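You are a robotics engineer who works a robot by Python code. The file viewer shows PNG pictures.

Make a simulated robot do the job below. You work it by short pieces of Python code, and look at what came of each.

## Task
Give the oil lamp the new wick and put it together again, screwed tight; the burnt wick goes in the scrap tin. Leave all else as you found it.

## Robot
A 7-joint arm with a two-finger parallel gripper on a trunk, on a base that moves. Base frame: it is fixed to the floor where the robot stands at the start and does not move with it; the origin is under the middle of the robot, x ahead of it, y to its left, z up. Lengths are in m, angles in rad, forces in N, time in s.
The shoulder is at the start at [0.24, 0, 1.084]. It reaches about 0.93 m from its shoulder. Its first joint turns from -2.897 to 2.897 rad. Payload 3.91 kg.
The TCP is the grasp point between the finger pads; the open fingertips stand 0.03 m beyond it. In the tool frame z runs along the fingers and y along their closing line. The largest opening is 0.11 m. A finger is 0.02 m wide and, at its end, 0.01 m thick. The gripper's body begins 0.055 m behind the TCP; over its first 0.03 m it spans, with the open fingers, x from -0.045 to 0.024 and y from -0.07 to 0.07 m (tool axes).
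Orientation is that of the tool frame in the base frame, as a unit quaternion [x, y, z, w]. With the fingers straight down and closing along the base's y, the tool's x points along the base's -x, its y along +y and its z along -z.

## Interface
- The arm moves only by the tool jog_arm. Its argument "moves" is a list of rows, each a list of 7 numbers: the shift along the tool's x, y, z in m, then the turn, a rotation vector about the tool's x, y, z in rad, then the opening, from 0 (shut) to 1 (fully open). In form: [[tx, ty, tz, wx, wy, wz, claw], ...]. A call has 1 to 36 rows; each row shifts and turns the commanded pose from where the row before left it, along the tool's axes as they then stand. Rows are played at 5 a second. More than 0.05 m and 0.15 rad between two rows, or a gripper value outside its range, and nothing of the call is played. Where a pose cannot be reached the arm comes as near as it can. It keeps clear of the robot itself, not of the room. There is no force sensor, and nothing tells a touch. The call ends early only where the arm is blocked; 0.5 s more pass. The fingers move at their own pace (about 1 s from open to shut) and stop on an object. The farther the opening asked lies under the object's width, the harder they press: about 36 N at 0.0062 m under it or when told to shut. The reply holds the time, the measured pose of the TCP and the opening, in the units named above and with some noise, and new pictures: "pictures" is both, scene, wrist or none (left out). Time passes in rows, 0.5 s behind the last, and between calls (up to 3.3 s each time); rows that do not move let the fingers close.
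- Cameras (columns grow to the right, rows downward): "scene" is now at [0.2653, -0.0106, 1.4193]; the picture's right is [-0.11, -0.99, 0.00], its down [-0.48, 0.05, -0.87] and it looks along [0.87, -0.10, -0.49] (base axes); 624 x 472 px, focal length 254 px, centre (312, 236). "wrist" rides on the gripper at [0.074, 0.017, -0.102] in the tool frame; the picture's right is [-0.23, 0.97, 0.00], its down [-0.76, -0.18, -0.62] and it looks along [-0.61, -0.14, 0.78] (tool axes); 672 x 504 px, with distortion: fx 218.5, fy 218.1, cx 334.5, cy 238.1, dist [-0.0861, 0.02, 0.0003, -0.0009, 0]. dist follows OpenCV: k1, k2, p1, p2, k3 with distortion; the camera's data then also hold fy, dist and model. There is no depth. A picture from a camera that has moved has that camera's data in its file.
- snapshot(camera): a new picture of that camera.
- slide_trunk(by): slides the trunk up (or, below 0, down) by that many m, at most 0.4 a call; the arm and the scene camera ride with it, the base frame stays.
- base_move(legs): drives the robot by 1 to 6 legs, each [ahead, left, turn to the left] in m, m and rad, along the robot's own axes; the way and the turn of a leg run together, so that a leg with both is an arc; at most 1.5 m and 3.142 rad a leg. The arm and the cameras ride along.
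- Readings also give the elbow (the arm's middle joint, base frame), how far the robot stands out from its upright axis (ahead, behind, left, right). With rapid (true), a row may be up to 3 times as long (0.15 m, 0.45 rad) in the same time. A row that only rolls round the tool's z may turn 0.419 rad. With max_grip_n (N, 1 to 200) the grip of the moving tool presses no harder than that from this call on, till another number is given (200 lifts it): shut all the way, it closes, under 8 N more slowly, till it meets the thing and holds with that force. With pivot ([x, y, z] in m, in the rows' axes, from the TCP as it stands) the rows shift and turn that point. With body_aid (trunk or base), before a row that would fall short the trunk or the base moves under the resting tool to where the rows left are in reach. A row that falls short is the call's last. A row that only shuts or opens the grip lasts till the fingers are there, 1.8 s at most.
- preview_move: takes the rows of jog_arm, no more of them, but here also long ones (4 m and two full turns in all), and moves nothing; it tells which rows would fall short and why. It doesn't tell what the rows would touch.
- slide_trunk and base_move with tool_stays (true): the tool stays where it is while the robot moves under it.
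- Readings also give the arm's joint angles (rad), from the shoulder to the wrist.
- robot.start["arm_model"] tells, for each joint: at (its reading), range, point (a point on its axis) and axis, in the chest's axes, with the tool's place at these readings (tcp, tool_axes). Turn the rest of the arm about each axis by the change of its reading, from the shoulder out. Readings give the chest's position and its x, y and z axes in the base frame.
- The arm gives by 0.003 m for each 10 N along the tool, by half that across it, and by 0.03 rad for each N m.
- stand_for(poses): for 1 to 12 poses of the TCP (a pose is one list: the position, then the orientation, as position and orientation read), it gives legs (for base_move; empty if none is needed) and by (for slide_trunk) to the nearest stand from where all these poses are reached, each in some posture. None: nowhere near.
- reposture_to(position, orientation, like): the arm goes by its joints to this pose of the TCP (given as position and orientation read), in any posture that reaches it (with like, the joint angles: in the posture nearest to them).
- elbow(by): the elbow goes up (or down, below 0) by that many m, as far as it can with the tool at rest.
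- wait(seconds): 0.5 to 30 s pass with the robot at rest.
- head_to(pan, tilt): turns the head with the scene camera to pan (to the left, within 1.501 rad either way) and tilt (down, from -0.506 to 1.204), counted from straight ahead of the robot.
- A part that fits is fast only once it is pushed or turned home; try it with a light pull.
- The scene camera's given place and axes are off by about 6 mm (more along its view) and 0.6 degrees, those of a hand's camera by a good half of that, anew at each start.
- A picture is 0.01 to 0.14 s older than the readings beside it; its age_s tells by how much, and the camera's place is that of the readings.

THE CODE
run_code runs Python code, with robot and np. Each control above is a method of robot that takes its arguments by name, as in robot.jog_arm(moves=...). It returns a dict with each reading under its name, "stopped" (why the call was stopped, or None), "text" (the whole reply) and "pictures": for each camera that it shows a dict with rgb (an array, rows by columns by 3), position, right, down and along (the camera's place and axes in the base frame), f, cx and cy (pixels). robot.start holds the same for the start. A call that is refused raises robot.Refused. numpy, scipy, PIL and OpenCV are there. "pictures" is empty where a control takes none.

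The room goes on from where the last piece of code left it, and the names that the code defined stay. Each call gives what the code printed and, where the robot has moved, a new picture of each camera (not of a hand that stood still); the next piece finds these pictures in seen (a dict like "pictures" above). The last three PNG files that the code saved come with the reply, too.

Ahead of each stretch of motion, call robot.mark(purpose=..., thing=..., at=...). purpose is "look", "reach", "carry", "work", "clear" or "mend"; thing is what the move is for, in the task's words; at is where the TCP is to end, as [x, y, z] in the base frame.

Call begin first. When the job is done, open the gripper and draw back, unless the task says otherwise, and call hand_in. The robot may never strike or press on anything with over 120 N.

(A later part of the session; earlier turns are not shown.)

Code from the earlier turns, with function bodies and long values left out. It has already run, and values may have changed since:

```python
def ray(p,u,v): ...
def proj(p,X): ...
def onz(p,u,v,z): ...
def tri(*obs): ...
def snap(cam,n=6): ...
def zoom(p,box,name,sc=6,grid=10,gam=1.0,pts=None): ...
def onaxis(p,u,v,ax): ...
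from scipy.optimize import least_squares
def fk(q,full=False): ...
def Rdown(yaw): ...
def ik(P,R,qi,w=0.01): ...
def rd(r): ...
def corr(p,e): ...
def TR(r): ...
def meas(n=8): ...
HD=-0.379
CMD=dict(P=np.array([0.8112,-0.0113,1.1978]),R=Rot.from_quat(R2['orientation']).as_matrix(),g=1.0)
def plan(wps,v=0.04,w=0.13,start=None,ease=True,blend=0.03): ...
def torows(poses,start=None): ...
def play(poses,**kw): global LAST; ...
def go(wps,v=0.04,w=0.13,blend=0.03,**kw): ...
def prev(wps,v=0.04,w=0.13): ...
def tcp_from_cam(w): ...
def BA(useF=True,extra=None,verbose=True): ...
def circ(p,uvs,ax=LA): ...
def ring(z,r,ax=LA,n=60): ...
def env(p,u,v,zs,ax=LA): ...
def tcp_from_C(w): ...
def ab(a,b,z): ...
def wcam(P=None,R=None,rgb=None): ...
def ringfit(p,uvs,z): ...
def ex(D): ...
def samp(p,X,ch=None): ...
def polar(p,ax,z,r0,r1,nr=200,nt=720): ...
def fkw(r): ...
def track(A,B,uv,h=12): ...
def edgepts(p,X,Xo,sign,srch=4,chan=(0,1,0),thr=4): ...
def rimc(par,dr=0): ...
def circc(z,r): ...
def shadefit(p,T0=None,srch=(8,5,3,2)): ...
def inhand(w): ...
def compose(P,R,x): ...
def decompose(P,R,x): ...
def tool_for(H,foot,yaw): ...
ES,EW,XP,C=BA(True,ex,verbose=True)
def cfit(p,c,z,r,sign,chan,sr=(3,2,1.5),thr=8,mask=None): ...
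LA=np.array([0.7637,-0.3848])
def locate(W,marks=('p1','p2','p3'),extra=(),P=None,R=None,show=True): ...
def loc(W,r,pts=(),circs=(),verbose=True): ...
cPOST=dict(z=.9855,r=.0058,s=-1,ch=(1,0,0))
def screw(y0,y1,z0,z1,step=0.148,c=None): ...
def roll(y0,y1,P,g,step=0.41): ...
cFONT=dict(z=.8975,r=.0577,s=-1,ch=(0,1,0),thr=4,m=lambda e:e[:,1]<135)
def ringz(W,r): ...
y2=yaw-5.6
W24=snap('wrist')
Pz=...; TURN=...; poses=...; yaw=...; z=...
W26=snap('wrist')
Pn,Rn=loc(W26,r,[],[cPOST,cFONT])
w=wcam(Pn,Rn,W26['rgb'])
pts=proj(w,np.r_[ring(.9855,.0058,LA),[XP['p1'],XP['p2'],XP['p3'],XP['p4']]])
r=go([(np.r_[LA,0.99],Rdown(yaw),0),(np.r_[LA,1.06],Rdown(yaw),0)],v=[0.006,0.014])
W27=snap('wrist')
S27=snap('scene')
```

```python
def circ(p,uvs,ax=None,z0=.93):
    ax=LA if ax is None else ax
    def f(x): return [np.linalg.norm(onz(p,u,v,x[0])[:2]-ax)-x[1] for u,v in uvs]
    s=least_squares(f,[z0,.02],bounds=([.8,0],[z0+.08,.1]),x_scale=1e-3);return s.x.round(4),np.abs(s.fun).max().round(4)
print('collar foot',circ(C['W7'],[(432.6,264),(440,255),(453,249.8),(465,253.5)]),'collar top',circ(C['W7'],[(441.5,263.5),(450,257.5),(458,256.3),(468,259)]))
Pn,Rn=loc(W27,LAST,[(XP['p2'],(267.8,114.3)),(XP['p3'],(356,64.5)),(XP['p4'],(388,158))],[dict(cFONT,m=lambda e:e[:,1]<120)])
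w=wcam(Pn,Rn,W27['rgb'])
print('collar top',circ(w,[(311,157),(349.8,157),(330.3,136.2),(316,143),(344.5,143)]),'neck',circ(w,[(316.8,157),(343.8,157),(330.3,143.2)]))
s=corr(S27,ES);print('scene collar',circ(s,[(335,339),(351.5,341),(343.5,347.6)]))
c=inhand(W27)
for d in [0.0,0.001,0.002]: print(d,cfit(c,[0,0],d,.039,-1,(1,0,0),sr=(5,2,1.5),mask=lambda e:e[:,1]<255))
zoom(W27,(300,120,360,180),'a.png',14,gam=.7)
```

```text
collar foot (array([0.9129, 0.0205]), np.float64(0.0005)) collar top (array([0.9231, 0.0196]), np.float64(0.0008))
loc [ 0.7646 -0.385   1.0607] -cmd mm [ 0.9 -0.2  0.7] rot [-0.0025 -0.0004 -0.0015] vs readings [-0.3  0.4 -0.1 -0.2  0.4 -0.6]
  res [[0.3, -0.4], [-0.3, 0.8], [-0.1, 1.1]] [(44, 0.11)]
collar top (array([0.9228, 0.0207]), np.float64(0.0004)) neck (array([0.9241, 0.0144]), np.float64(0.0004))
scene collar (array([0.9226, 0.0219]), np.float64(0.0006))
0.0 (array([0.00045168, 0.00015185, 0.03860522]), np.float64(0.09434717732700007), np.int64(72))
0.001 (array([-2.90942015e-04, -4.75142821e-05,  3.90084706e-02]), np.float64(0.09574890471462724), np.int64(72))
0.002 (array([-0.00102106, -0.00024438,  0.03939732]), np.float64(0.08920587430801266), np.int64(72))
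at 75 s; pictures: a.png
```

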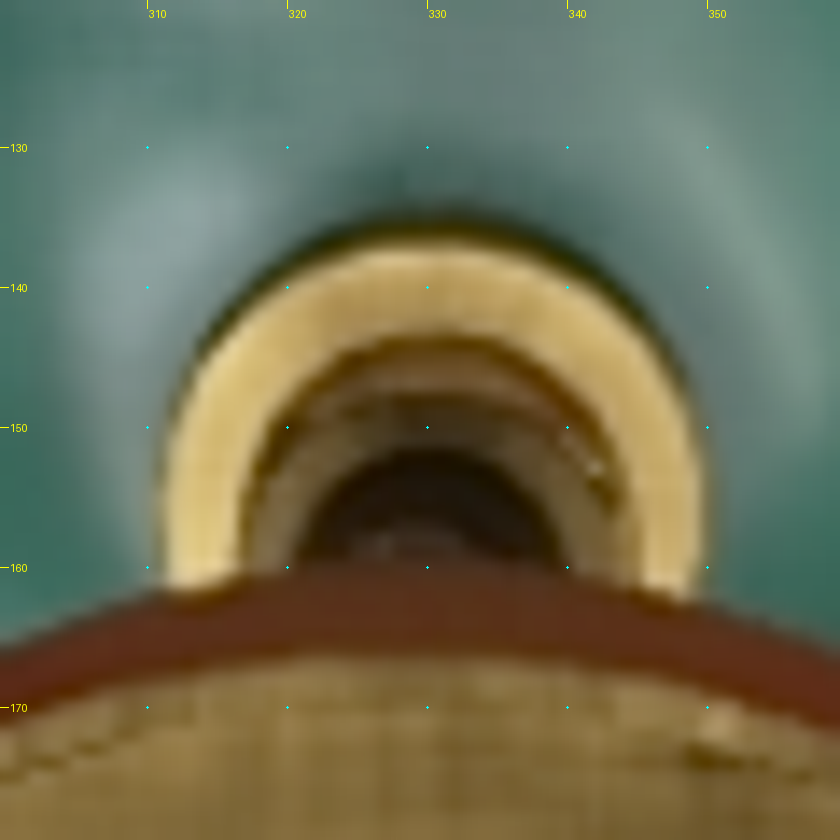

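```python
CMD['P']=Pn.copy()
PK_B=ab(0.555,-0.075,0)[:2]
yB=yaw+0.9;print(yaw,yB,HD)
wps=[(np.r_[LA*.35+PK_B*.65,1.05],Rdown(yaw+.4),0),(np.r_[PK_B,0.98],Rdown(yaw+.75),0),(np.r_[PK_B,0.88],Rdown(yB),0),(np.r_[PK_B,0.8675],Rdown(yB),0)]
vs=[.035,.035,.03,.004]
t=robot.preview_move(moves=torows(plan(wps,vs)))['text'];print(t)
if 'every row is in reach' in t:
    robot.mark(purpose='carry',thing='lamp burner',at=[*PK_B,0.869])
    r=go(wps,vs);yaw=yB
    W28=snap('wrist');S28=snap('scene');print((fkw(r)[0]-CMD['P'])*1000, tcp_from_cam(W28)[0]-CMD['P'])
    zoom(S28,(260,290,400,460),'b.png',6,gam=.6)
```

```text
-2.229 -1.3290000000000002 -0.379
every row is in reach
t 77.6 pos [ 0.6592 -0.2646  0.8656] err mm [-3.1 -0.6 -1.9] rot err [-0.001 -0.002  0.002] gap 0.0783 q [-0.983, 1.442, 1.838, 2.386, -1.286, -1.485, -0.487] chest [0.3062, -0.045, 1.1681] stopped None
[-3.16506989  0.5823144  -0.60149179] [-0.00245284  0.00042236 -0.0015906 ]
at 78 s; pictures: scene, wrist, b.png
```

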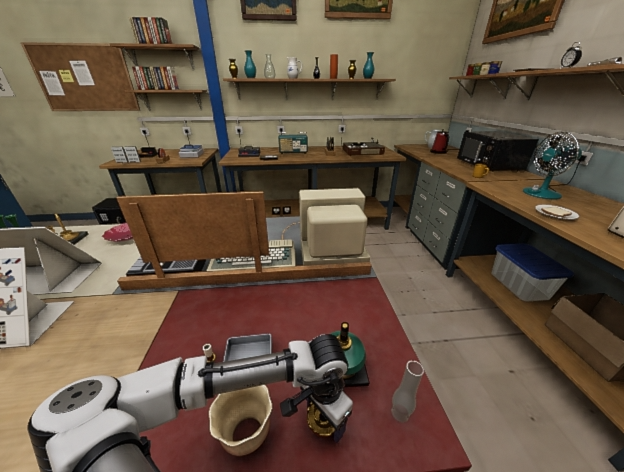

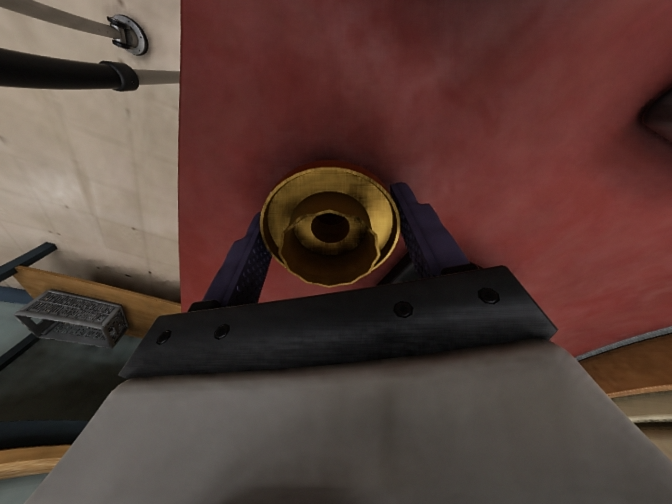

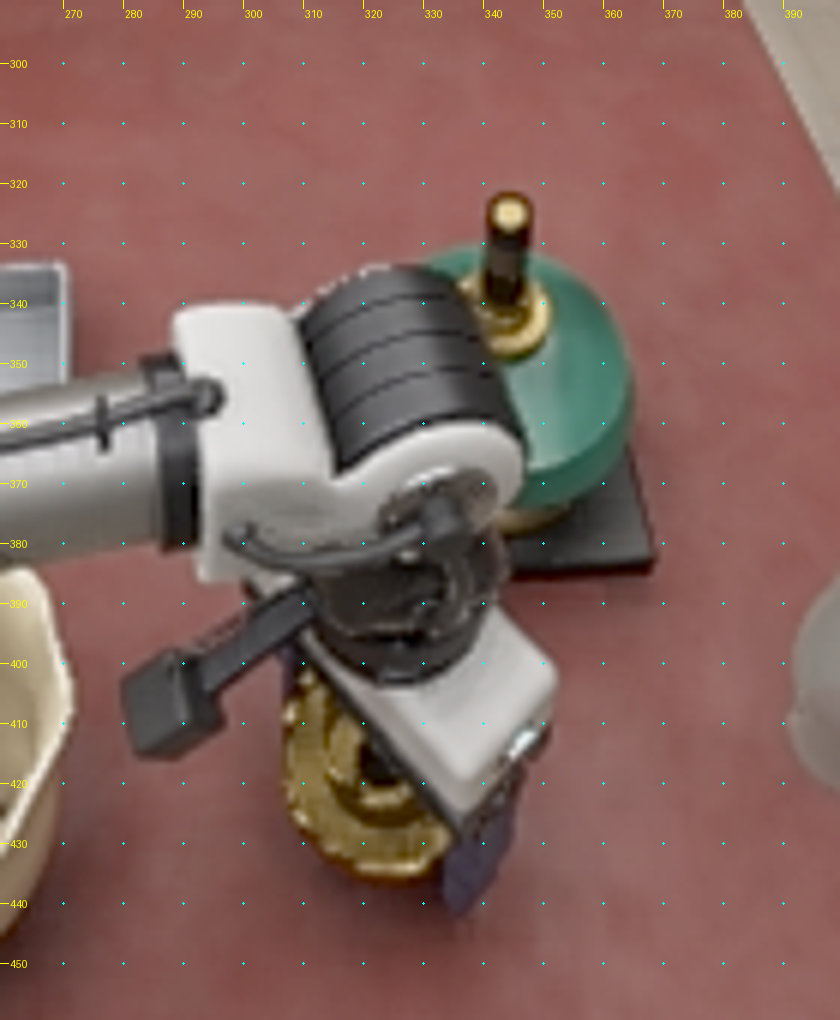

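```python
c=inhand(W27)
for z in [.038,.040,.042,.044,.046]: print(z,np.linalg.norm(onz(c,330,216.7,z)[:2]).round(4))
q28=np.array(LAST['joint angles']);f28=fkw(LAST)[0]
r=go([(np.r_[PK_B,0.863],None,0)],v=.003)
W29=snap('wrist');print((fkw(r)[0]-CMD['P'])*1000, tcp_from_cam(W29)[0]-CMD['P'],'moved',(fkw(r)[0]-f28)*1000)
print(track(W28,W29,np.array([(641,119),(180,75),(329,167),(329,284),(178,250),(135,78)],float),10).round(2))
X=onz(wcam(),641,119,.9);print(proj(wcam(),X)-proj(wcam(CMD['P']+[0,0,.0045]),X))
```

```text
0.038 0.0124
0.04 0.0136
0.042 0.0149
0.044 0.0162
0.046 0.0175
t 78.2 pos [ 0.6596 -0.2651  0.8654] err mm [-2.7 -1.1  2.4] rot err [-0.003  0.005  0.004] gap 0.0783 q [-0.983, 1.438, 1.836, 2.381, -1.29, -1.484, -0.48] chest [0.3057, -0.0447, 1.1684] stopped None
[-3.08112178 -0.26154787  4.07036185] [-0.00232178  0.00052659  0.00319627] moved [ 0.0839481  -0.84386226  0.17185364]
[[ 3.   -1.22]
 [-0.86 -0.25]
 [-0.4   0.44]
 [-0.05 -0.09]
 [-0.17  0.27]
 [ 1.2  -0.34]]
[[21.06939167  1.80297112]]
at 78 s; pictures: scene, wrist
```

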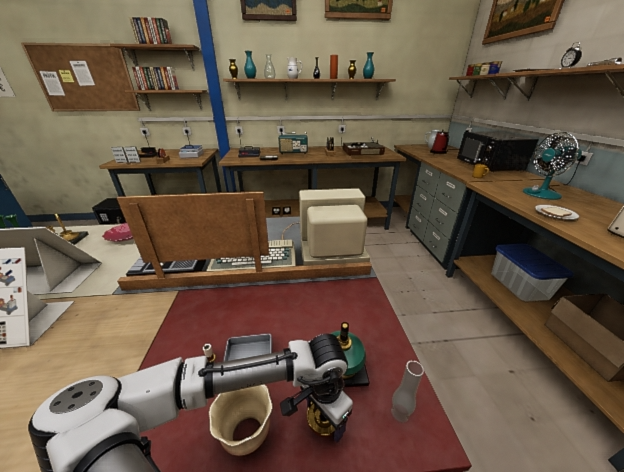

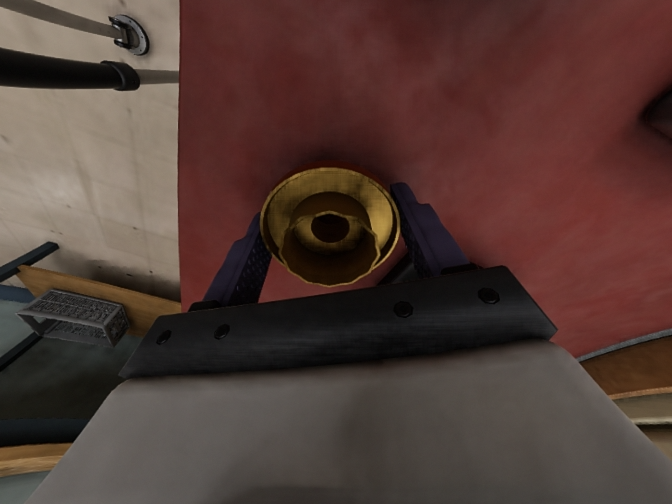

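```python
PARK_B=dict(P=np.array([0.6596,-0.2642,0.8657]),yaw=yaw)
CMD['P']=np.array([0.6596,-0.2642,0.8627])
P0=PARK_B['P'].copy();R0=CMD['R'].copy()
robot.mark(purpose='clear',thing='lamp burner',at=(P0+[0,0,.08]).tolist())
poses=[(P0+[0,0,-.0005],R0,0),(P0+[0,0,-.0005],R0,0.88)]
st=dict(P=poses[-1][0],R=R0,g=.88)
PH=np.r_[LA,1.04]
poses+=plan([(P0+[0,0,.07],R0,.88),(np.r_[P0[:2]*.8+LA*.2,1.02],Rdown(yaw+.3),.7),(np.r_[P0[:2]*.3+LA*.7,1.048],Rdown(HD-.25),.5),(PH,Rdown(HD),.4)],v=[.025,.035,.035,.03],start=st)
t=robot.preview_move(moves=torows(poses))['text'];print(t)
if 'every row is in reach' in t:
    r=play(poses[:6])
    robot.mark(purpose='reach',thing='burnt wick',at=[*LA,.982])
    r=play(poses[6:]);yaw=HD
    W30=snap('wrist');S30=snap('scene')
    Pn,Rn=loc(W30,r,[],[cPOST,dict(cFONT,m=lambda e:e[:,1]<125)]);w=wcam(Pn,Rn,W30['rgb'])
    pts=proj(w,np.r_[ring(.9855,.0058,LA),[XP['p1'],XP['p2'],XP['p3'],XP['p4']]])
    zoom(w,(270,70,400,220),'a.png',7,gam=.6,pts=pts)
```

```text
every row is in reach
t 80.4 pos [ 0.6651 -0.2696  0.9516] err mm [ 1.5 -0.7 -0.2] rot err [-0.006  0.002 -0.   ] gap 0.0934 q [-0.974, 1.538, 1.583, 2.409, -1.541, -1.581, -0.541] chest [0.3067, -0.0447, 1.1658] stopped None
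t 83.0 pos [ 0.7669 -0.387   1.0406] err mm [ 3.2 -2.2  0.6] rot err [ 0.002 -0.     0.001] gap 0.0491 q [-0.63, 1.693, 1.461, 1.871, -1.721, -1.639, -1.255] chest [0.3068, -0.0453, 1.1675] stopped None
loc [ 0.7673 -0.3874  1.0407] -cmd mm [ 3.6 -2.6  0.7] rot [ 0.0018 -0.0001  0.0011] vs readings [ 0.3  0.   0.   0.4 -0.4 -0. ]
  res [] [(144, 0.08), (50, 0.15)]
at 83 s; pictures: scene, wrist, a.png
```

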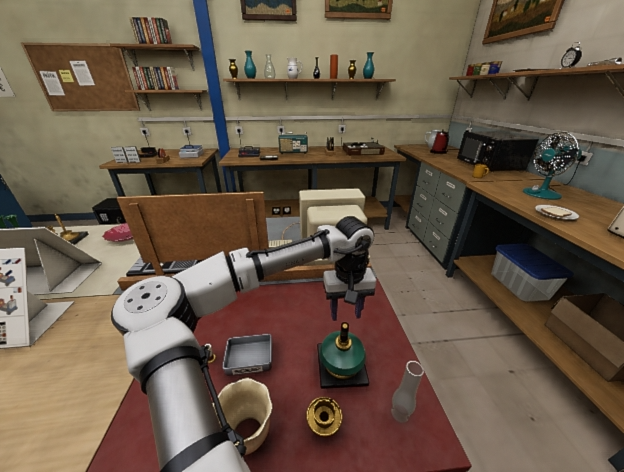

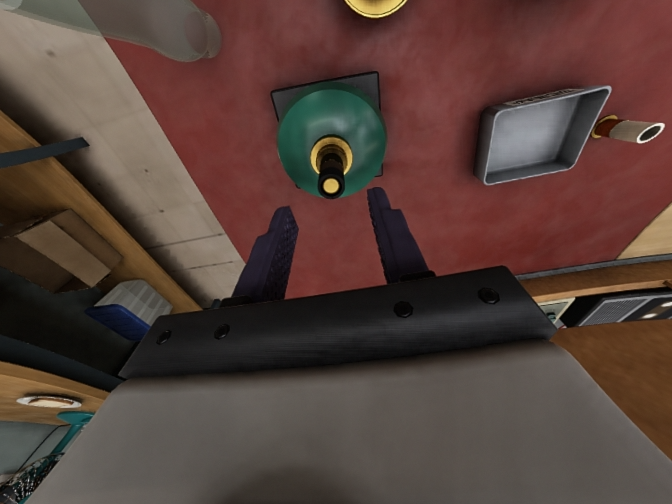

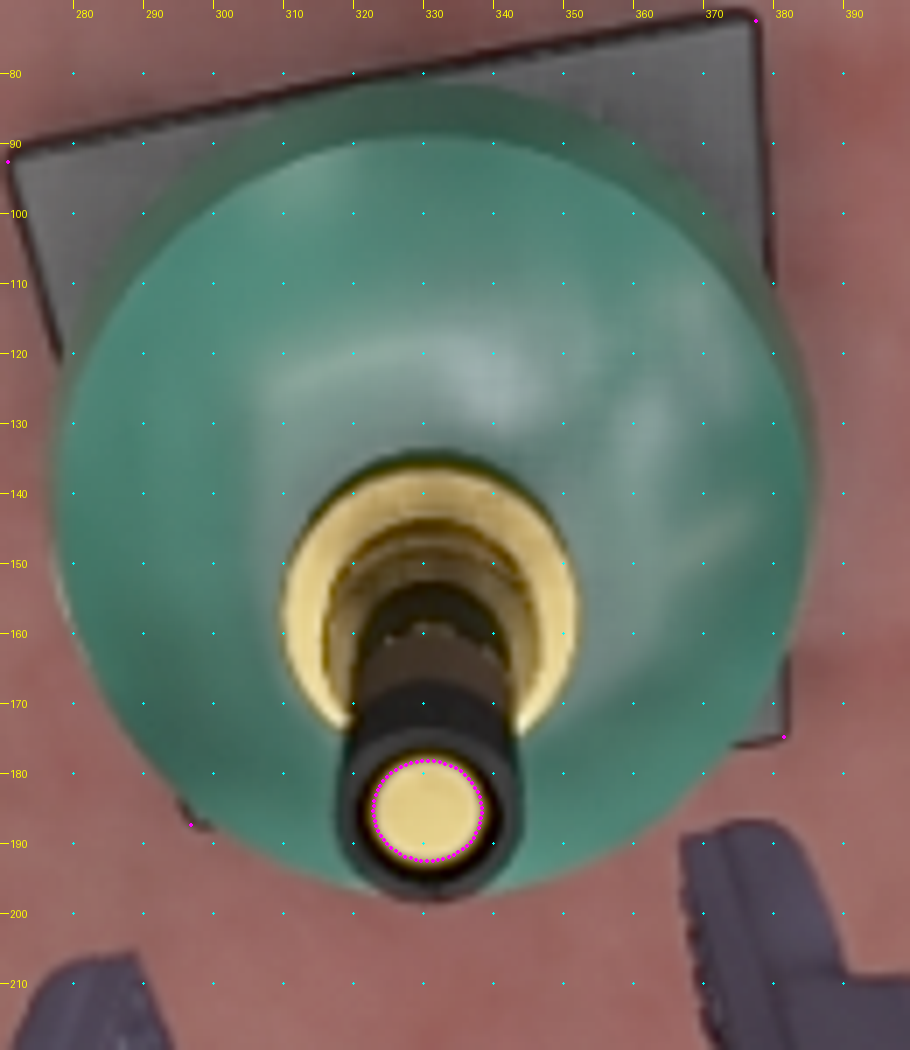

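```python
w30=w
print('old wick top',circ(w,[(317.8,186),(344.2,186),(331,173.3),(331,198.6)],z0=.97),'flange',circ(w,[(317,161),(345,161),(331,147.8)]))
CMD['P']=Pn.copy()
PG_W=np.r_[LA,0.982]
r=go([(PG_W,Rdown(HD),0.33)],v=0.018)
W31=snap('wrist');Pn,Rn=loc(W31,r,[],[cPOST,cFONT]);w=wcam(Pn,Rn,W31['rgb'])
print('axis in tool',Rn.T@(np.r_[LA,.975]-Pn))
zoom(w,(250,70,410,290),'a.png',5,gam=.6,pts=proj(w,ring(.9855,.0058,LA)))
```

```text
old wick top (array([0.9871, 0.01  ]), np.float64(0.0005)) flange (array([0.9334, 0.0132]), np.float64(0.0002))
t 84.6 pos [ 0.7625 -0.3822  0.9816] err mm [-1.2  2.6 -0.4] rot err [ 0.002 -0.     0.001] gap 0.0403 q [-0.649, 1.606, 1.55, 1.92, -1.613, -1.58, -1.274] chest [0.3069, -0.0454, 1.1675] stopped None
loc [ 0.7618 -0.3818  0.9813] -cmd mm [-1.9  3.  -0.7] rot [0.0023 0.0003 0.0024] vs readings [-0.3 -0.5  0.3  0.3  0.  -0. ]
  res [] [(144, 0.2), (39, 0.12)]
axis in tool [-0.00283757 -0.00213918  0.00624785]
at 85 s; pictures: scene, wrist, a.png
```

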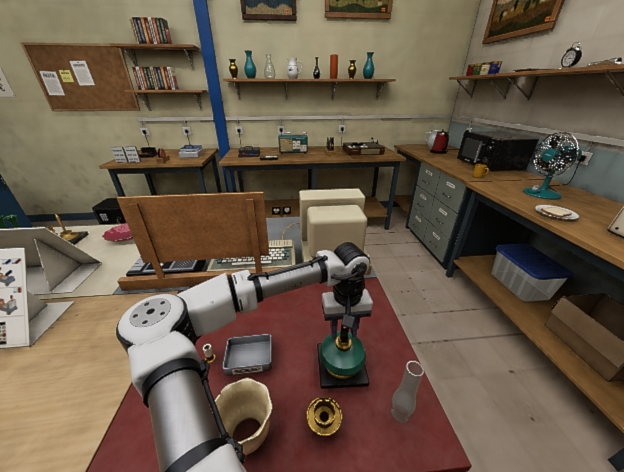

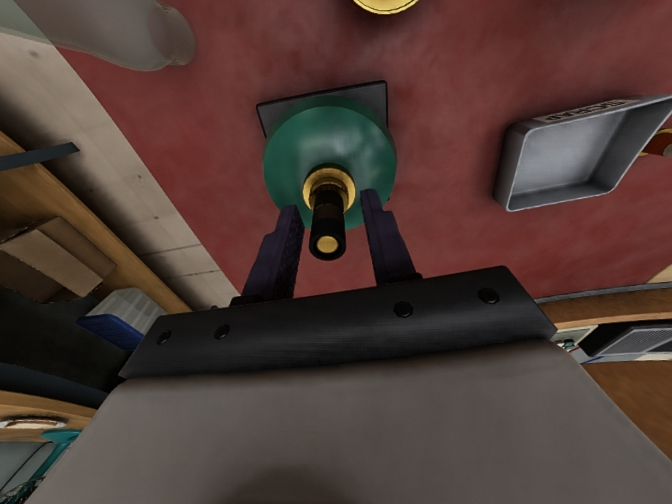

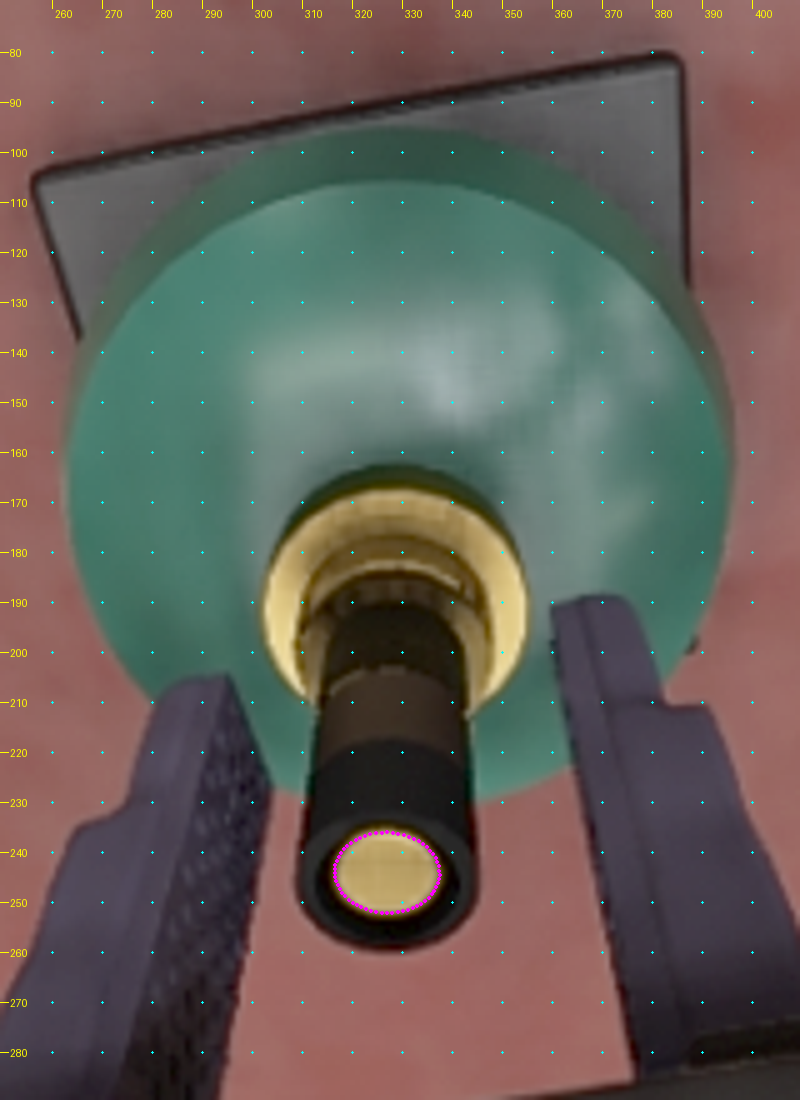

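```python
CMD['P']=Pn.copy()
R0=Rdown(HD)
r=play([(PG_W,R0,0.28),(PG_W,R0,0.0)],max_grip_n=15)
W32=snap('wrist');Pn,Rn=loc(W32,r,[],[cPOST,cFONT])
print('axis in tool',Rn.T@(np.r_[LA,.975]-Pn))
if np.linalg.norm(Pn[:2]-LA)<.0015 and 0.015<r['finger_gap']<0.023:
    robot.mark(purpose='carry',thing='burnt wick',at=[*LA,1.05])
    r=go([(np.r_[LA,0.992],None,0),(np.r_[LA,1.05],None,0)],v=[.004,.012])
    W33=snap('wrist');S33=snap('scene');Pn,Rn=loc(W33,r,[],[dict(cFONT,m=lambda e:e[:,1]<125)]);w=wcam(Pn,Rn,W33['rgb'])
    zoom(w,(250,70,410,290),'a.png',5,gam=.6,pts=proj(w,ring(.9855,.0058,LA)))
    zoom(S33,(305,280,395,390),'b.png',10,gam=.6)
```

```text
t 86.5 pos [ 0.7632 -0.3849  0.9829] err mm [-0.5 -0.1  0.9] rot err [ 0.002 -0.     0.001] gap 0.0207 q [-0.639, 1.607, 1.548, 1.909, -1.614, -1.581, -1.274] chest [0.3068, -0.0454, 1.1675] stopped None
loc [ 0.7629 -0.3852  0.9829] -cmd mm [-0.8 -0.4  0.9] rot [ 0.0019 -0.0001  0.0025] vs readings [-0.1 -0.4  0.4  0.2 -0.2 -0. ]
  res [] [(144, 0.18), (43, 0.12)]
axis in tool [-0.00057631  0.00059157  0.00786739]
t 88.7 pos [ 0.7628 -0.3839  1.0485] err mm [-0.9  0.9 -1.5] rot err [ 0.004 -0.001  0.001] gap 0.0207 q [-0.637, 1.691, 1.431, 1.883, -1.73, -1.667, -1.265] chest [0.3073, -0.0447, 1.1667] stopped None
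loc [ 0.7631 -0.3841  1.049 ] -cmd mm [-0.6  0.7 -1. ] rot [ 0.0024 -0.0002  0.0018] vs readings [ 0.2 -0.3  0.1 -0.1 -0.1 -0. ]
  res [] [(47, 0.1)]
at 89 s; pictures: scene, wrist, a.png, b.png
```

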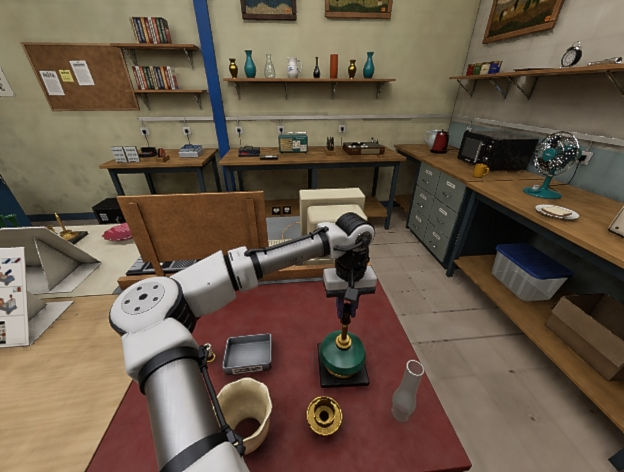

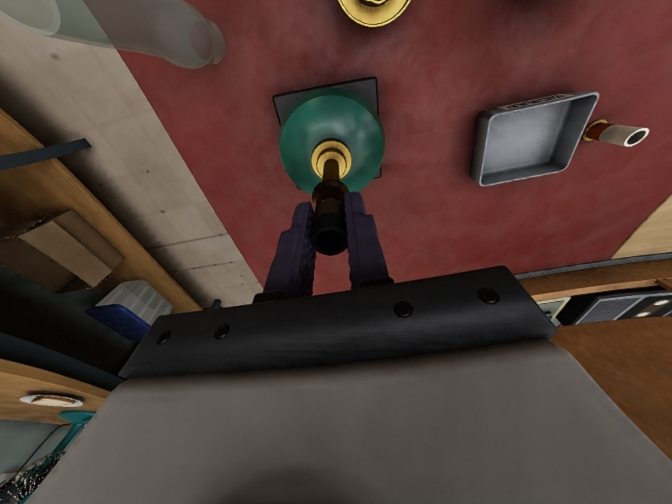

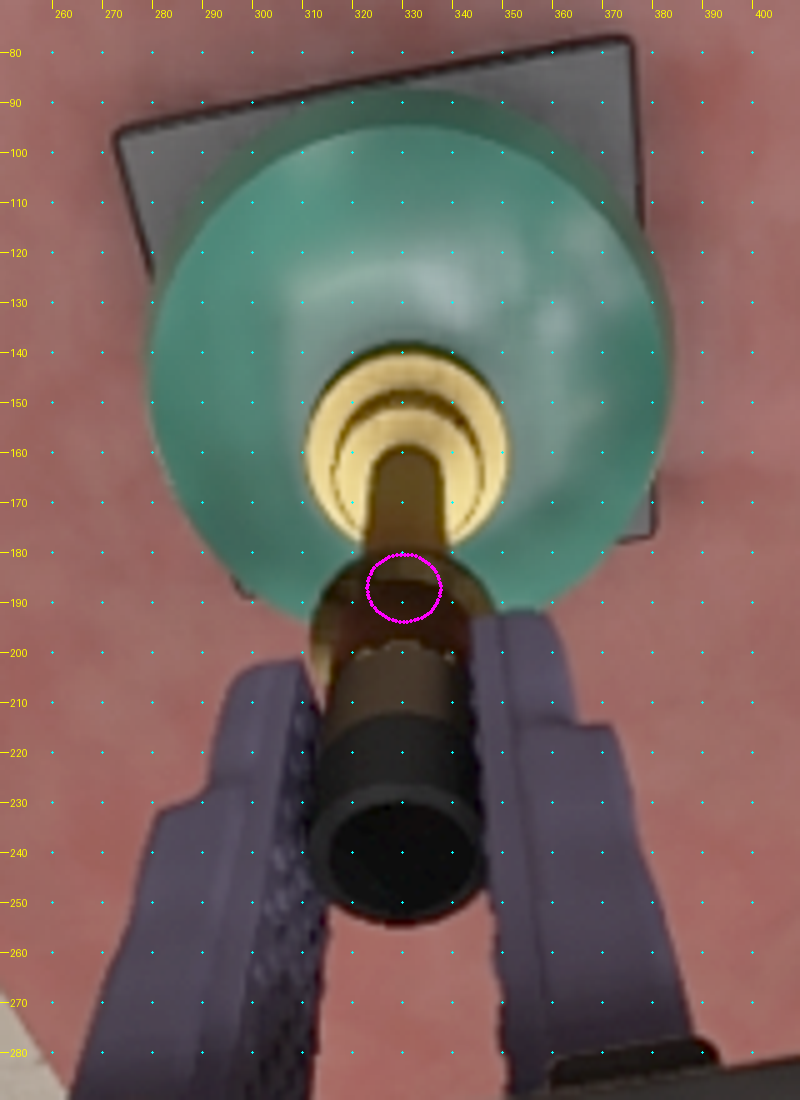

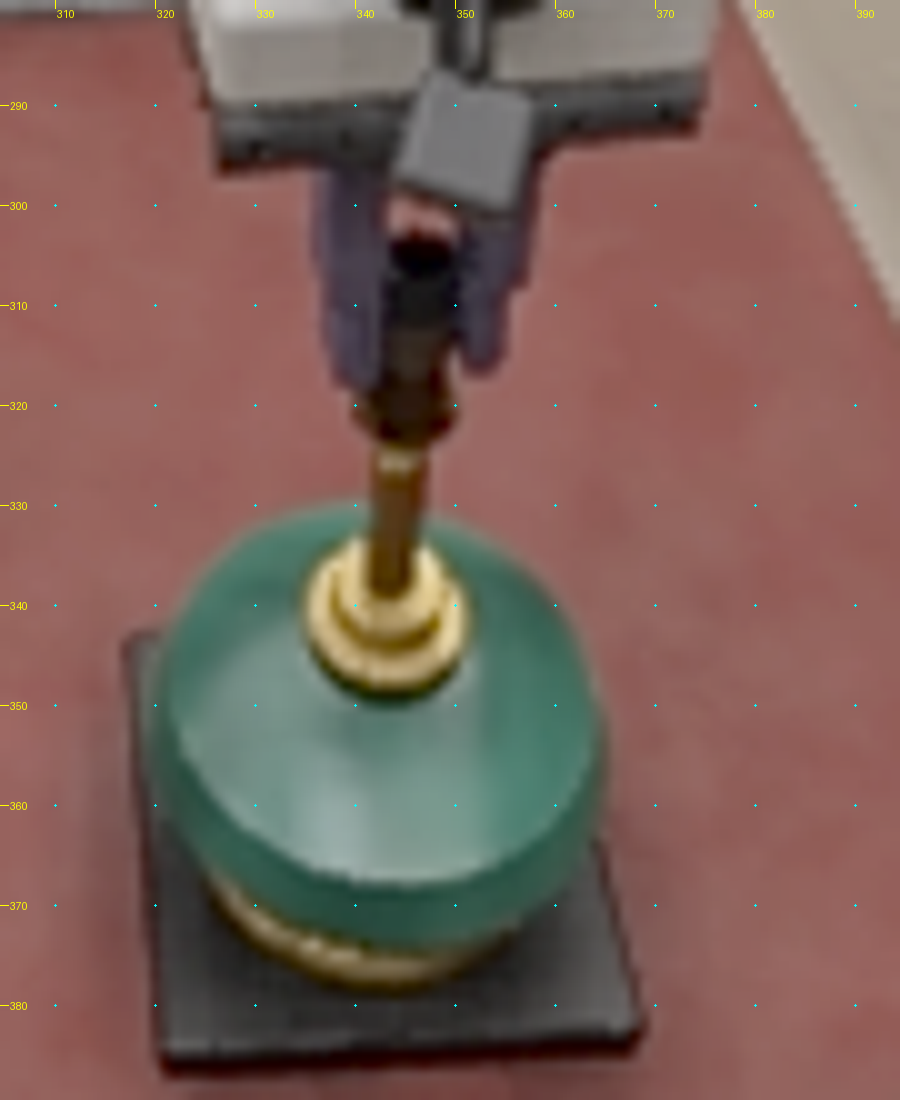

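```python
print('neck top',circ(w,[(316.8,165),(345.7,165),(331.3,150.7)]),'post foot',circ(w,[(323.8,165),(338.2,165),(331,158.2)]))
cs=[onz(C['W1'],u,v,.852) for u,v in [(260,205.7),(324,191.3),(337.3,233),(279,244.8)]];TIN=np.mean(cs,0);print(np.round(cs,3),TIN)
cs=[onz(w,u,v,.852) for u,v in [(488,113),(601,91),(565,174),(478,186)]];print(np.round(cs,3),np.mean(cs,0))
PT_=np.r_[TIN[:2],0.8725]
wps=[(np.r_[LA*.6+TIN[:2]*.4,1.045],None,0),(np.r_[TIN[:2],0.95],None,0),(PT_+[0,0,.012],None,0),(PT_,None,0)]
vs=[.035,.035,.025,.005]
t=robot.preview_move(moves=torows(plan(wps,vs)))['text'];print(t)
if 'every row is in reach' in t:
    robot.mark(purpose='carry',thing='burnt wick',at=PT_.tolist())
    r=go(wps,vs)
    W34=snap('wrist');S34=snap('scene');print((fkw(r)[0]-CMD['P'])*1000, tcp_from_cam(W34)[0]-CMD['P'])
```

```text
neck top (array([0.9354, 0.0141]), np.float64(0.0004)) post foot (array([0.9357, 0.007 ]), np.float64(0.0001))
[[ 0.843 -0.205  0.852]
 [ 0.889 -0.085  0.852]
 [ 0.983 -0.12   0.852]
 [ 0.937 -0.244  0.852]] [ 0.91291421 -0.16341807  0.852     ]
[[ 0.841 -0.202  0.852]
 [ 0.892 -0.081  0.852]
 [ 0.992 -0.117  0.852]
 [ 0.936 -0.238  0.852]] [ 0.91523781 -0.15933074  0.852     ]
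every row is in reach
t 92.0 pos [ 0.913  -0.1631  0.8724] err mm [ 0.1  0.3 -0.1] rot err [ 0.002 -0.     0.001] gap 0.0207 q [-1.087, 1.438, 1.665, 1.71, -1.426, -1.497, -0.637] chest [0.3071, -0.046, 1.16] stopped None
[-0.06910528 -0.47715658  0.12954848] [-0.0004445  -0.00010599  0.00100076]
at 92 s; pictures: scene, wrist
```

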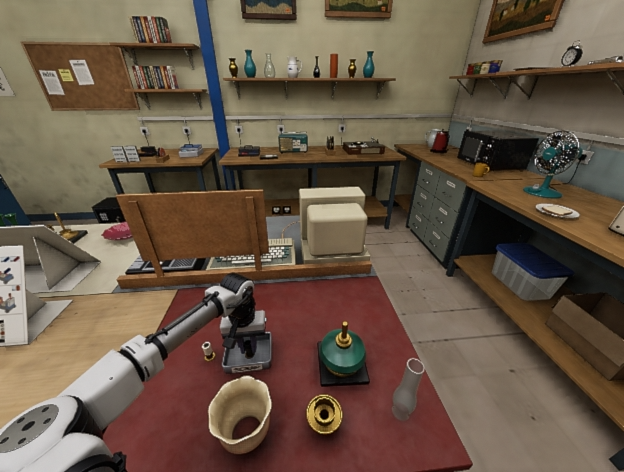

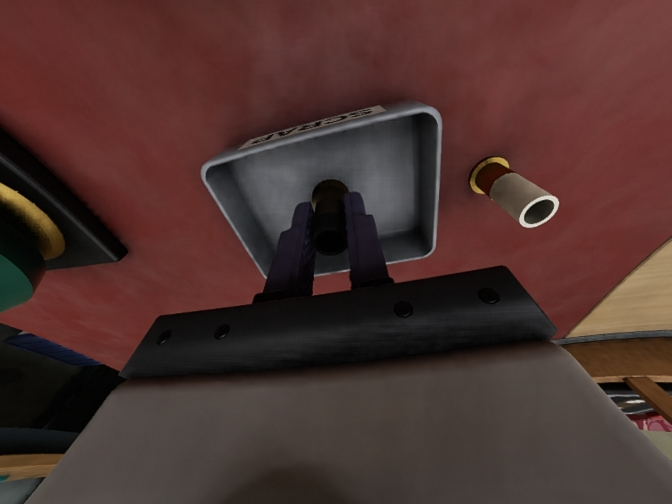

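```python
Pn,Rn=loc(W34,LAST,[],[]);w=wcam(Pn,Rn,W34['rgb'])
for z in [.872,.874,.876]: print(z,cfit(w,XP['wt'][:2],z,.010,-1,(0,0,1),sr=(5,2,1.5),thr=15),cfit(w,XP['wt'][:2],z,.0075,1,(0,0,1),sr=(4,2,1.5),thr=15))
NW=np.array([0.9624,-0.0593])
P0=CMD['P'].copy();R0=CMD['R'].copy()
robot.mark(purpose='clear',thing='burnt wick',at=(P0+[0,0,.06]).tolist())
poses=[(P0,R0,0.4)]
poses+=plan([(P0+[0,0,.055],R0,.4)],v=.02,start=dict(P=P0,R=R0,g=.4))
r=play(poses)
robot.mark(purpose='reach',thing='new wick',at=[*NW,0.869])
r=go([(np.r_[NW*.9+P0[:2]*.1,0.93],R0,.4),(np.r_[NW,0.91],R0,.4)],v=[.03,.012])
W35=snap('wrist');Pn,Rn=loc(W35,LAST,[],[]);w=wcam(Pn,Rn,W35['rgb'])
for z in [.872,.874,.876]: print(z,cfit(w,NW,z,.010,-1,(0,0,1),sr=(5,2,1.5),thr=15),cfit(w,NW,z,.0075,1,(0,0,1),sr=(4,2,1.5),thr=15))
zoom(w,(280,140,380,240),'a.png',10,gam=.7)
```

```text
loc [ 0.9128 -0.1635  0.8728] -cmd mm [-0.1 -0.1  0.3] rot [ 0.0009 -0.0009  0.0015] vs readings [0. 0. 0. 0. 0. 0.]
  res [] []
0.872 (array([ 0.96623317, -0.05892524,  0.0105122 ]), np.float64(0.09265461883481947), np.int64(144)) (array([ 0.96618786, -0.05887948,  0.00793706]), np.float64(0.08189390285689174), np.int64(144))
0.874 (array([ 0.96391137, -0.06016227,  0.01029826]), np.float64(0.09475431107452148), np.int64(144)) (array([ 0.96386293, -0.06011213,  0.00777312]), np.float64(0.0973107875674667), np.int64(144))
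0.876 (array([ 0.96159228, -0.06139628,  0.01008242]), np.float64(0.09622419361627556), np.int64(144)) (array([ 0.96153946, -0.06134919,  0.00760873]), np.float64(0.09262892904274256), np.int64(144))
t 93.8 pos [ 0.9119 -0.1623  0.926 ] err mm [-1.   1.1 -1.5] rot err [ 0.002 -0.     0.001] gap 0.0435 q [-1.094, 1.503, 1.587, 1.738, -1.501, -1.567, -0.646] chest [0.3074, -0.0461, 1.1598] stopped None
t 96.2 pos [ 0.9608 -0.0603  0.9075] err mm [-1.6 -1.  -2.5] rot err [ 0.002 -0.     0.001] gap 0.0435 q [-1.197, 1.494, 1.604, 1.553, -1.494, -1.538, -0.361] chest [0.307, -0.0449, 1.1574] stopped None
loc [ 0.9602 -0.0599  0.9082] -cmd mm [-2.2 -0.6 -1.8] rot [0.0015 0.0001 0.001 ] vs readings [0. 0. 0. 0. 0. 0.]
  res [] []
0.872 (array([ 0.96460267, -0.05952483,  0.01044898]), np.float64(0.016378403286248934), np.int64(144)) (array([ 0.96468633, -0.0595709 ,  0.0079499 ]), np.float64(0.049997934422126446), np.int64(144))
0.874 (array([ 0.96363911, -0.05886245,  0.01029195]), np.float64(0.01700242350414627), np.int64(144)) (array([ 0.96372174, -0.05890899,  0.00782747]), np.float64(0.010942723147911594), np.int64(144))
0.876 (array([ 0.96267482, -0.05820012,  0.01013587]), np.float64(0.014760282148593092), np.int64(144)) (array([ 0.96275681, -0.0582452 ,  0.00770811]), np.float64(0.07782520926113276), np.int64(144))
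at 96 s; pictures: scene, wrist, a.png
```

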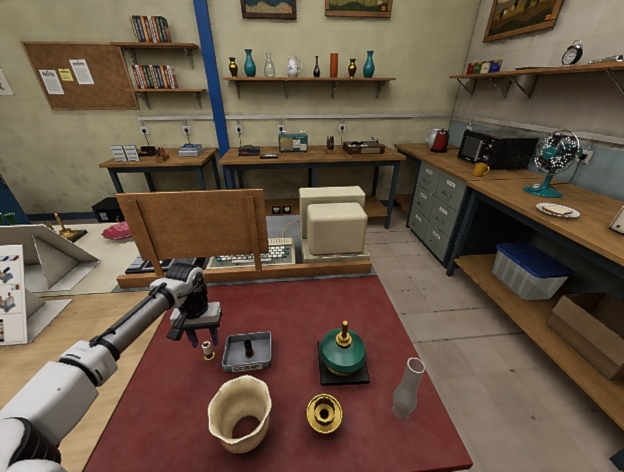

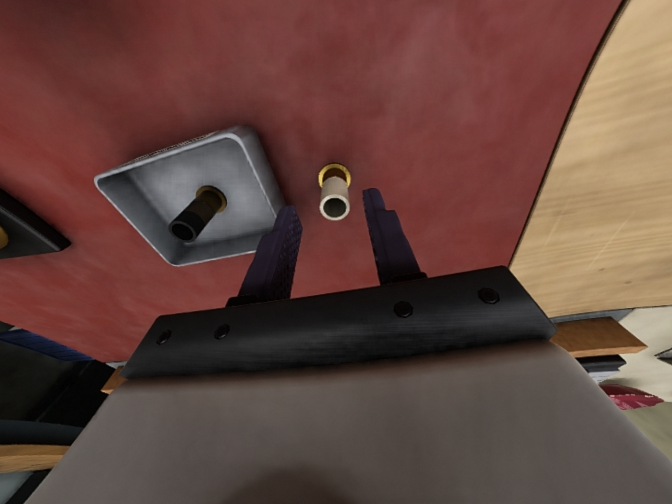

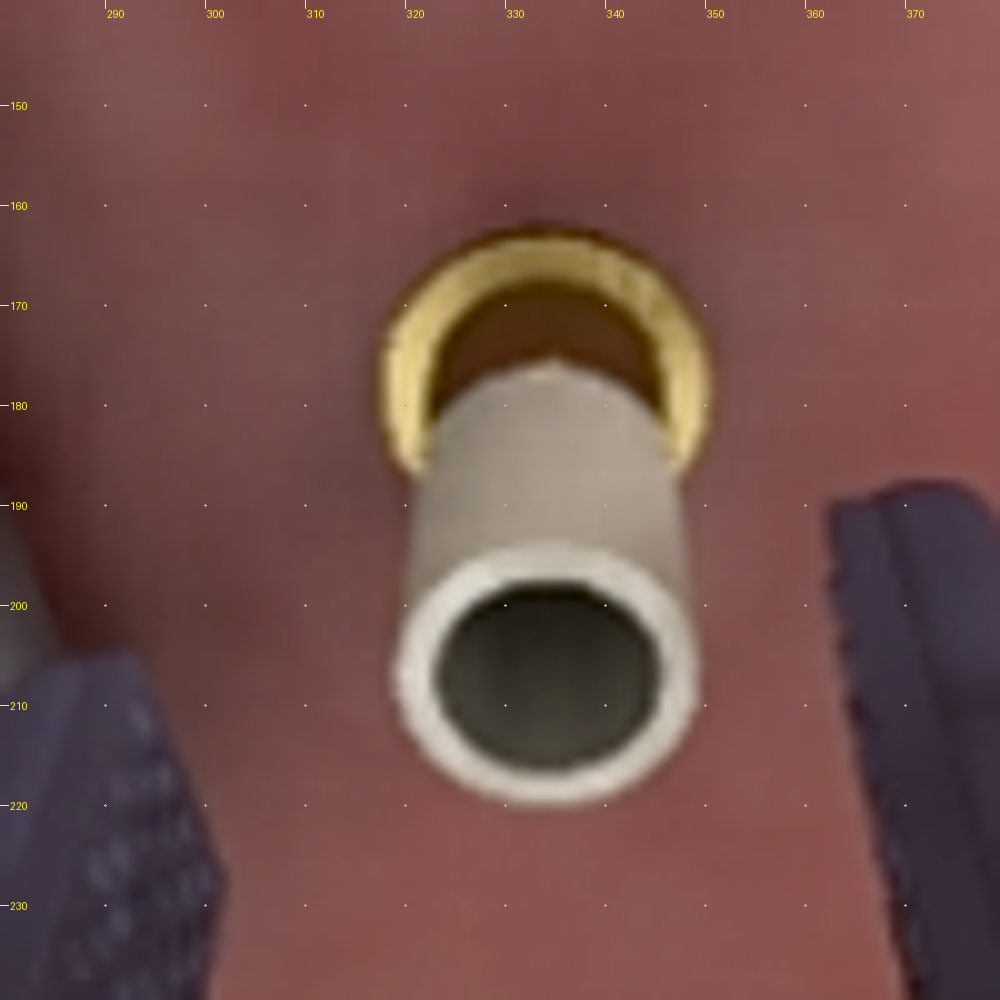

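```python
def wickfit(w,c0,ztop):
    """top and flange circles of an upright wick -> centre, top z"""
    x=np.r_[c0,ztop]
    cs=[(0,.0102,-1,(0,0,1),15,None),(0,.00775,1,(0,0,1),15,None)]
    for sr in (5,2,1.5):
        E=[(dz,rr)+edgepts(w,circc(x[2]+dz,rr)+[*x[:2],0],circc(x[2]+dz,rr+.002)+[*x[:2],0],sg,sr,chan=ch,thr=th) for dz,rr,sg,ch,th,_ in cs]
        e,n,ok=edgepts(w,circc(x[2]-.0497,.0135)+[*x[:2],0],circc(x[2]-.0497,.0155)+[*x[:2],0],-1,min(sr,3),chan=(0,1,-.6),thr=8);ok&=e[:,1]<proj(w,[x[0],x[1],x[2]-.05])[0,1]+3
        E.append((-.0497,.0135,e,n,ok))
        s=least_squares(lambda x:np.concatenate([((proj(w,circc(x[2]+dz,rr)+[*x[:2],0])-e)*n).sum(1)[ok] for dz,rr,e,n,ok in E]),x,loss='soft_l1',f_scale=.3,x_scale=1e-3);x=s.x
    return x,np.median(abs(s.fun)),[int(k[-1].sum()) for k in E]
x=wickfit(w,[0.963,-0.0585],.8755);print(x, cfit(w,x[0][:2],.826,.0135,-1,(0,1,-.6),mask=lambda e:e[:,1]<183))
NW=x[0][:2].copy()
CMD['P']=CMD['P']+(Pn-CMD['P'])*0.6
PG_N=np.r_[NW,0.8705]
r=go([(PG_N,Rdown(HD),0.33)],v=.012)
W36=snap('wrist');Pn,Rn=loc(W36,LAST,[],[]);w=wcam(Pn,Rn,W36['rgb'])
x=wickfit(w,NW,.8755);print(x,'in tool',Rn.T@(x[0]-Pn))
zoom(w,(270,150,390,280),'a.png',8,gam=.7,pts=proj(w,np.r_[ring(x[0][2],.0102,x[0][:2]),ring(x[0][2]-.0497,.0135,x[0][:2])]))
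```

```text
(array([ 0.96312411, -0.05851377,  0.87516833]), np.float64(0.09984159911921887), [144, 144, 81]) (array([ 0.96331105, -0.05870497,  0.01380778]), np.float64(0.09810313758955096), np.int64(85))
t 97.5 pos [ 0.9632 -0.0614  0.8705] err mm [ 0.1 -2.9  0. ] rot err [-0.002 -0.002  0.001] gap 0.0365 q [-1.189, 1.436, 1.653, 1.522, -1.44, -1.482, -0.347] chest [0.307, -0.0464, 1.1621] stopped None
loc [ 0.9629 -0.0606  0.8698] -cmd mm [-0.2 -2.1 -0.7] rot [-0.0013 -0.0013  0.0013] vs readings [0. 0. 0. 0. 0. 0.]
  res [] []
(array([ 0.96346058, -0.05905989,  0.87465605]), np.float64(0.10069692226775871), [144, 144, 79]) in tool [ 6.29802320e-05  1.64016123e-03 -4.83373757e-03]
at 98 s; pictures: scene, wrist, a.png
```

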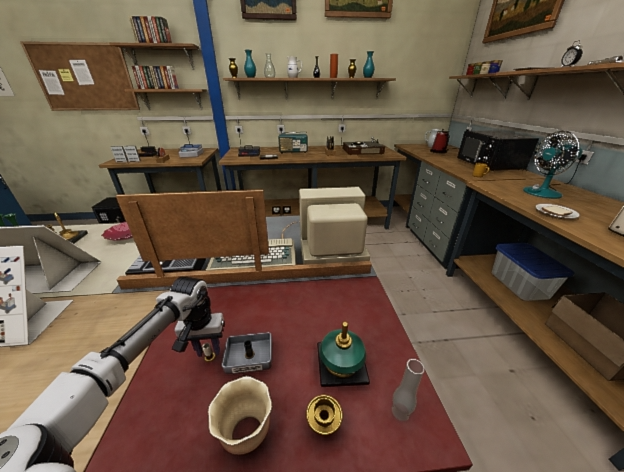

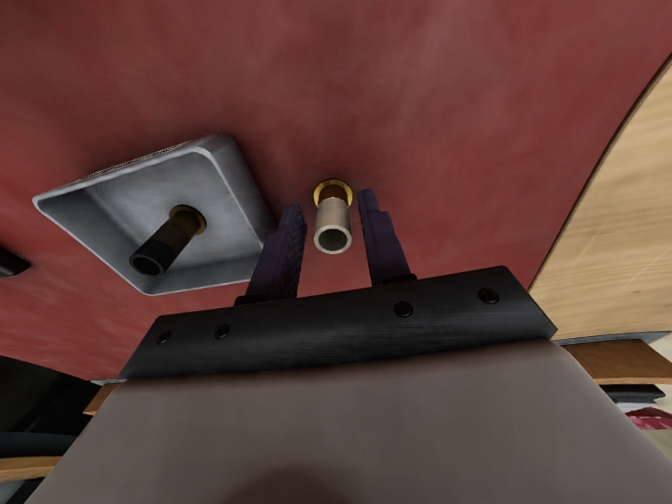

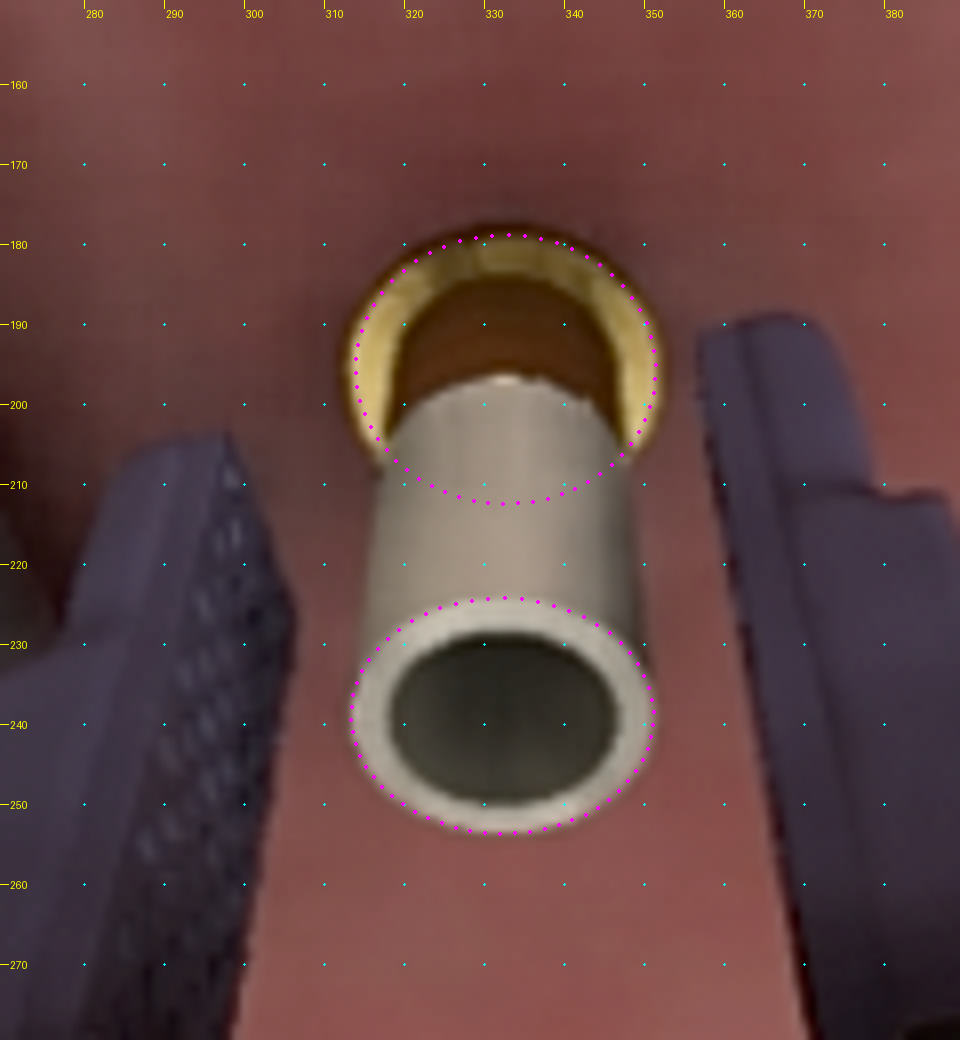

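```python
R0=CMD['R'].copy();Pg=CMD['P']+R0@[0,0.0014,0]
r=play([(Pg,R0,0.28),(Pg,R0,0.0)],max_grip_n=15)
W37=snap('wrist');Pn,Rn=loc(W37,LAST,[],[]);w=wcam(Pn,Rn,W37['rgb'])
x=wickfit(w,NW,.875);HW=Rn.T@(x[0]-Pn);print(x,'in tool',HW)
if abs(r['finger_gap']-.0207)<.002:
    wps=[(Pg+[0,0,.08],None,0),(np.r_[NW*.55+LA*.45,1.04],None,0),(np.r_[LA*.92+NW*.08,1.056],None,0),(np.r_[LA,1.052],None,0),(np.r_[LA,1.041],None,0)]
    vs=[.025,.035,.035,.015,.005]
    t=robot.preview_move(moves=torows(plan(wps,vs)))['text'];print(t)
    if 'every row is in reach' in t:
        robot.mark(purpose='carry',thing='new wick',at=[*LA,0.982])
        r=go(wps,vs)
        W38=snap('wrist');S38=snap('scene')
        cCOL=dict(z=.9228,r=.0207,s=-1,ch=(1,0,0),m=lambda e:e[:,1]<170)
        Pn,Rn=loc(W38,r,[],[dict(cFONT,m=lambda e:e[:,1]<125),cCOL]);w=wcam(Pn,Rn,W38['rgb'])
        x=wickfit(w,Pn[:2],Pn[2]+.005);print(x,'in tool',Rn.T@(x[0]-Pn),'vs axis',(x[0][:2]-LA)*1e3)
        zoom(w,(270,120,390,270),'a.png',7,gam=.7,pts=proj(w,np.r_[ring(.9354,.0141,LA),ring(.9354,.007,LA),ring(.9228,.0207,LA)]))
        zoom(S38,(320,290,370,355),'b.png',14,gam=.7)
```

```text
t 99.0 pos [ 0.9642 -0.0584  0.8697] err mm [ 0.6 -1.2 -0.8] rot err [-0.002 -0.002  0.001] gap 0.0208 q [-1.189, 1.435, 1.651, 1.518, -1.44, -1.482, -0.344] chest [0.3069, -0.0463, 1.1621] stopped None
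loc [ 0.9639 -0.059   0.8697] -cmd mm [ 0.3 -1.8 -0.8] rot [-0.0022 -0.0015  0.0019] vs readings [0. 0. 0. 0. 0. 0.]
  res [] []
(array([ 0.96381363, -0.05885184,  0.87422211]), np.float64(0.0917282379188411), [109, 137, 54]) in tool [ 1.51641932e-04  5.09369997e-05 -4.53060218e-03]
every row is in reach
t 103.3 pos [ 0.7649 -0.3843  1.0422] err mm [1.2 0.5 1.2] rot err [-0.002 -0.002  0.001] gap 0.0208 q [-0.642, 1.709, 1.442, 1.883, -1.74, -1.648, -1.258] chest [0.3072, -0.0455, 1.1591] stopped None
loc [ 0.7641 -0.3833  1.0419] -cmd mm [0.4 1.5 0.9] rot [-0.0016 -0.0021  0.001 ] vs readings [-0.3  0.2 -0.3 -0.1 -0.2 -0. ]
  res [] [(47, 0.16), (90, 0.2)]
(array([ 0.76395118, -0.38315428,  1.04658469]), np.float64(0.0986469938079412), [97, 133, 40]) in tool [ 2.07135357e-04  8.45874601e-05 -4.63643027e-03] vs axis [0.25118305 1.64571868]
at 103 s; pictures: scene, wrist, a.png, b.png
```

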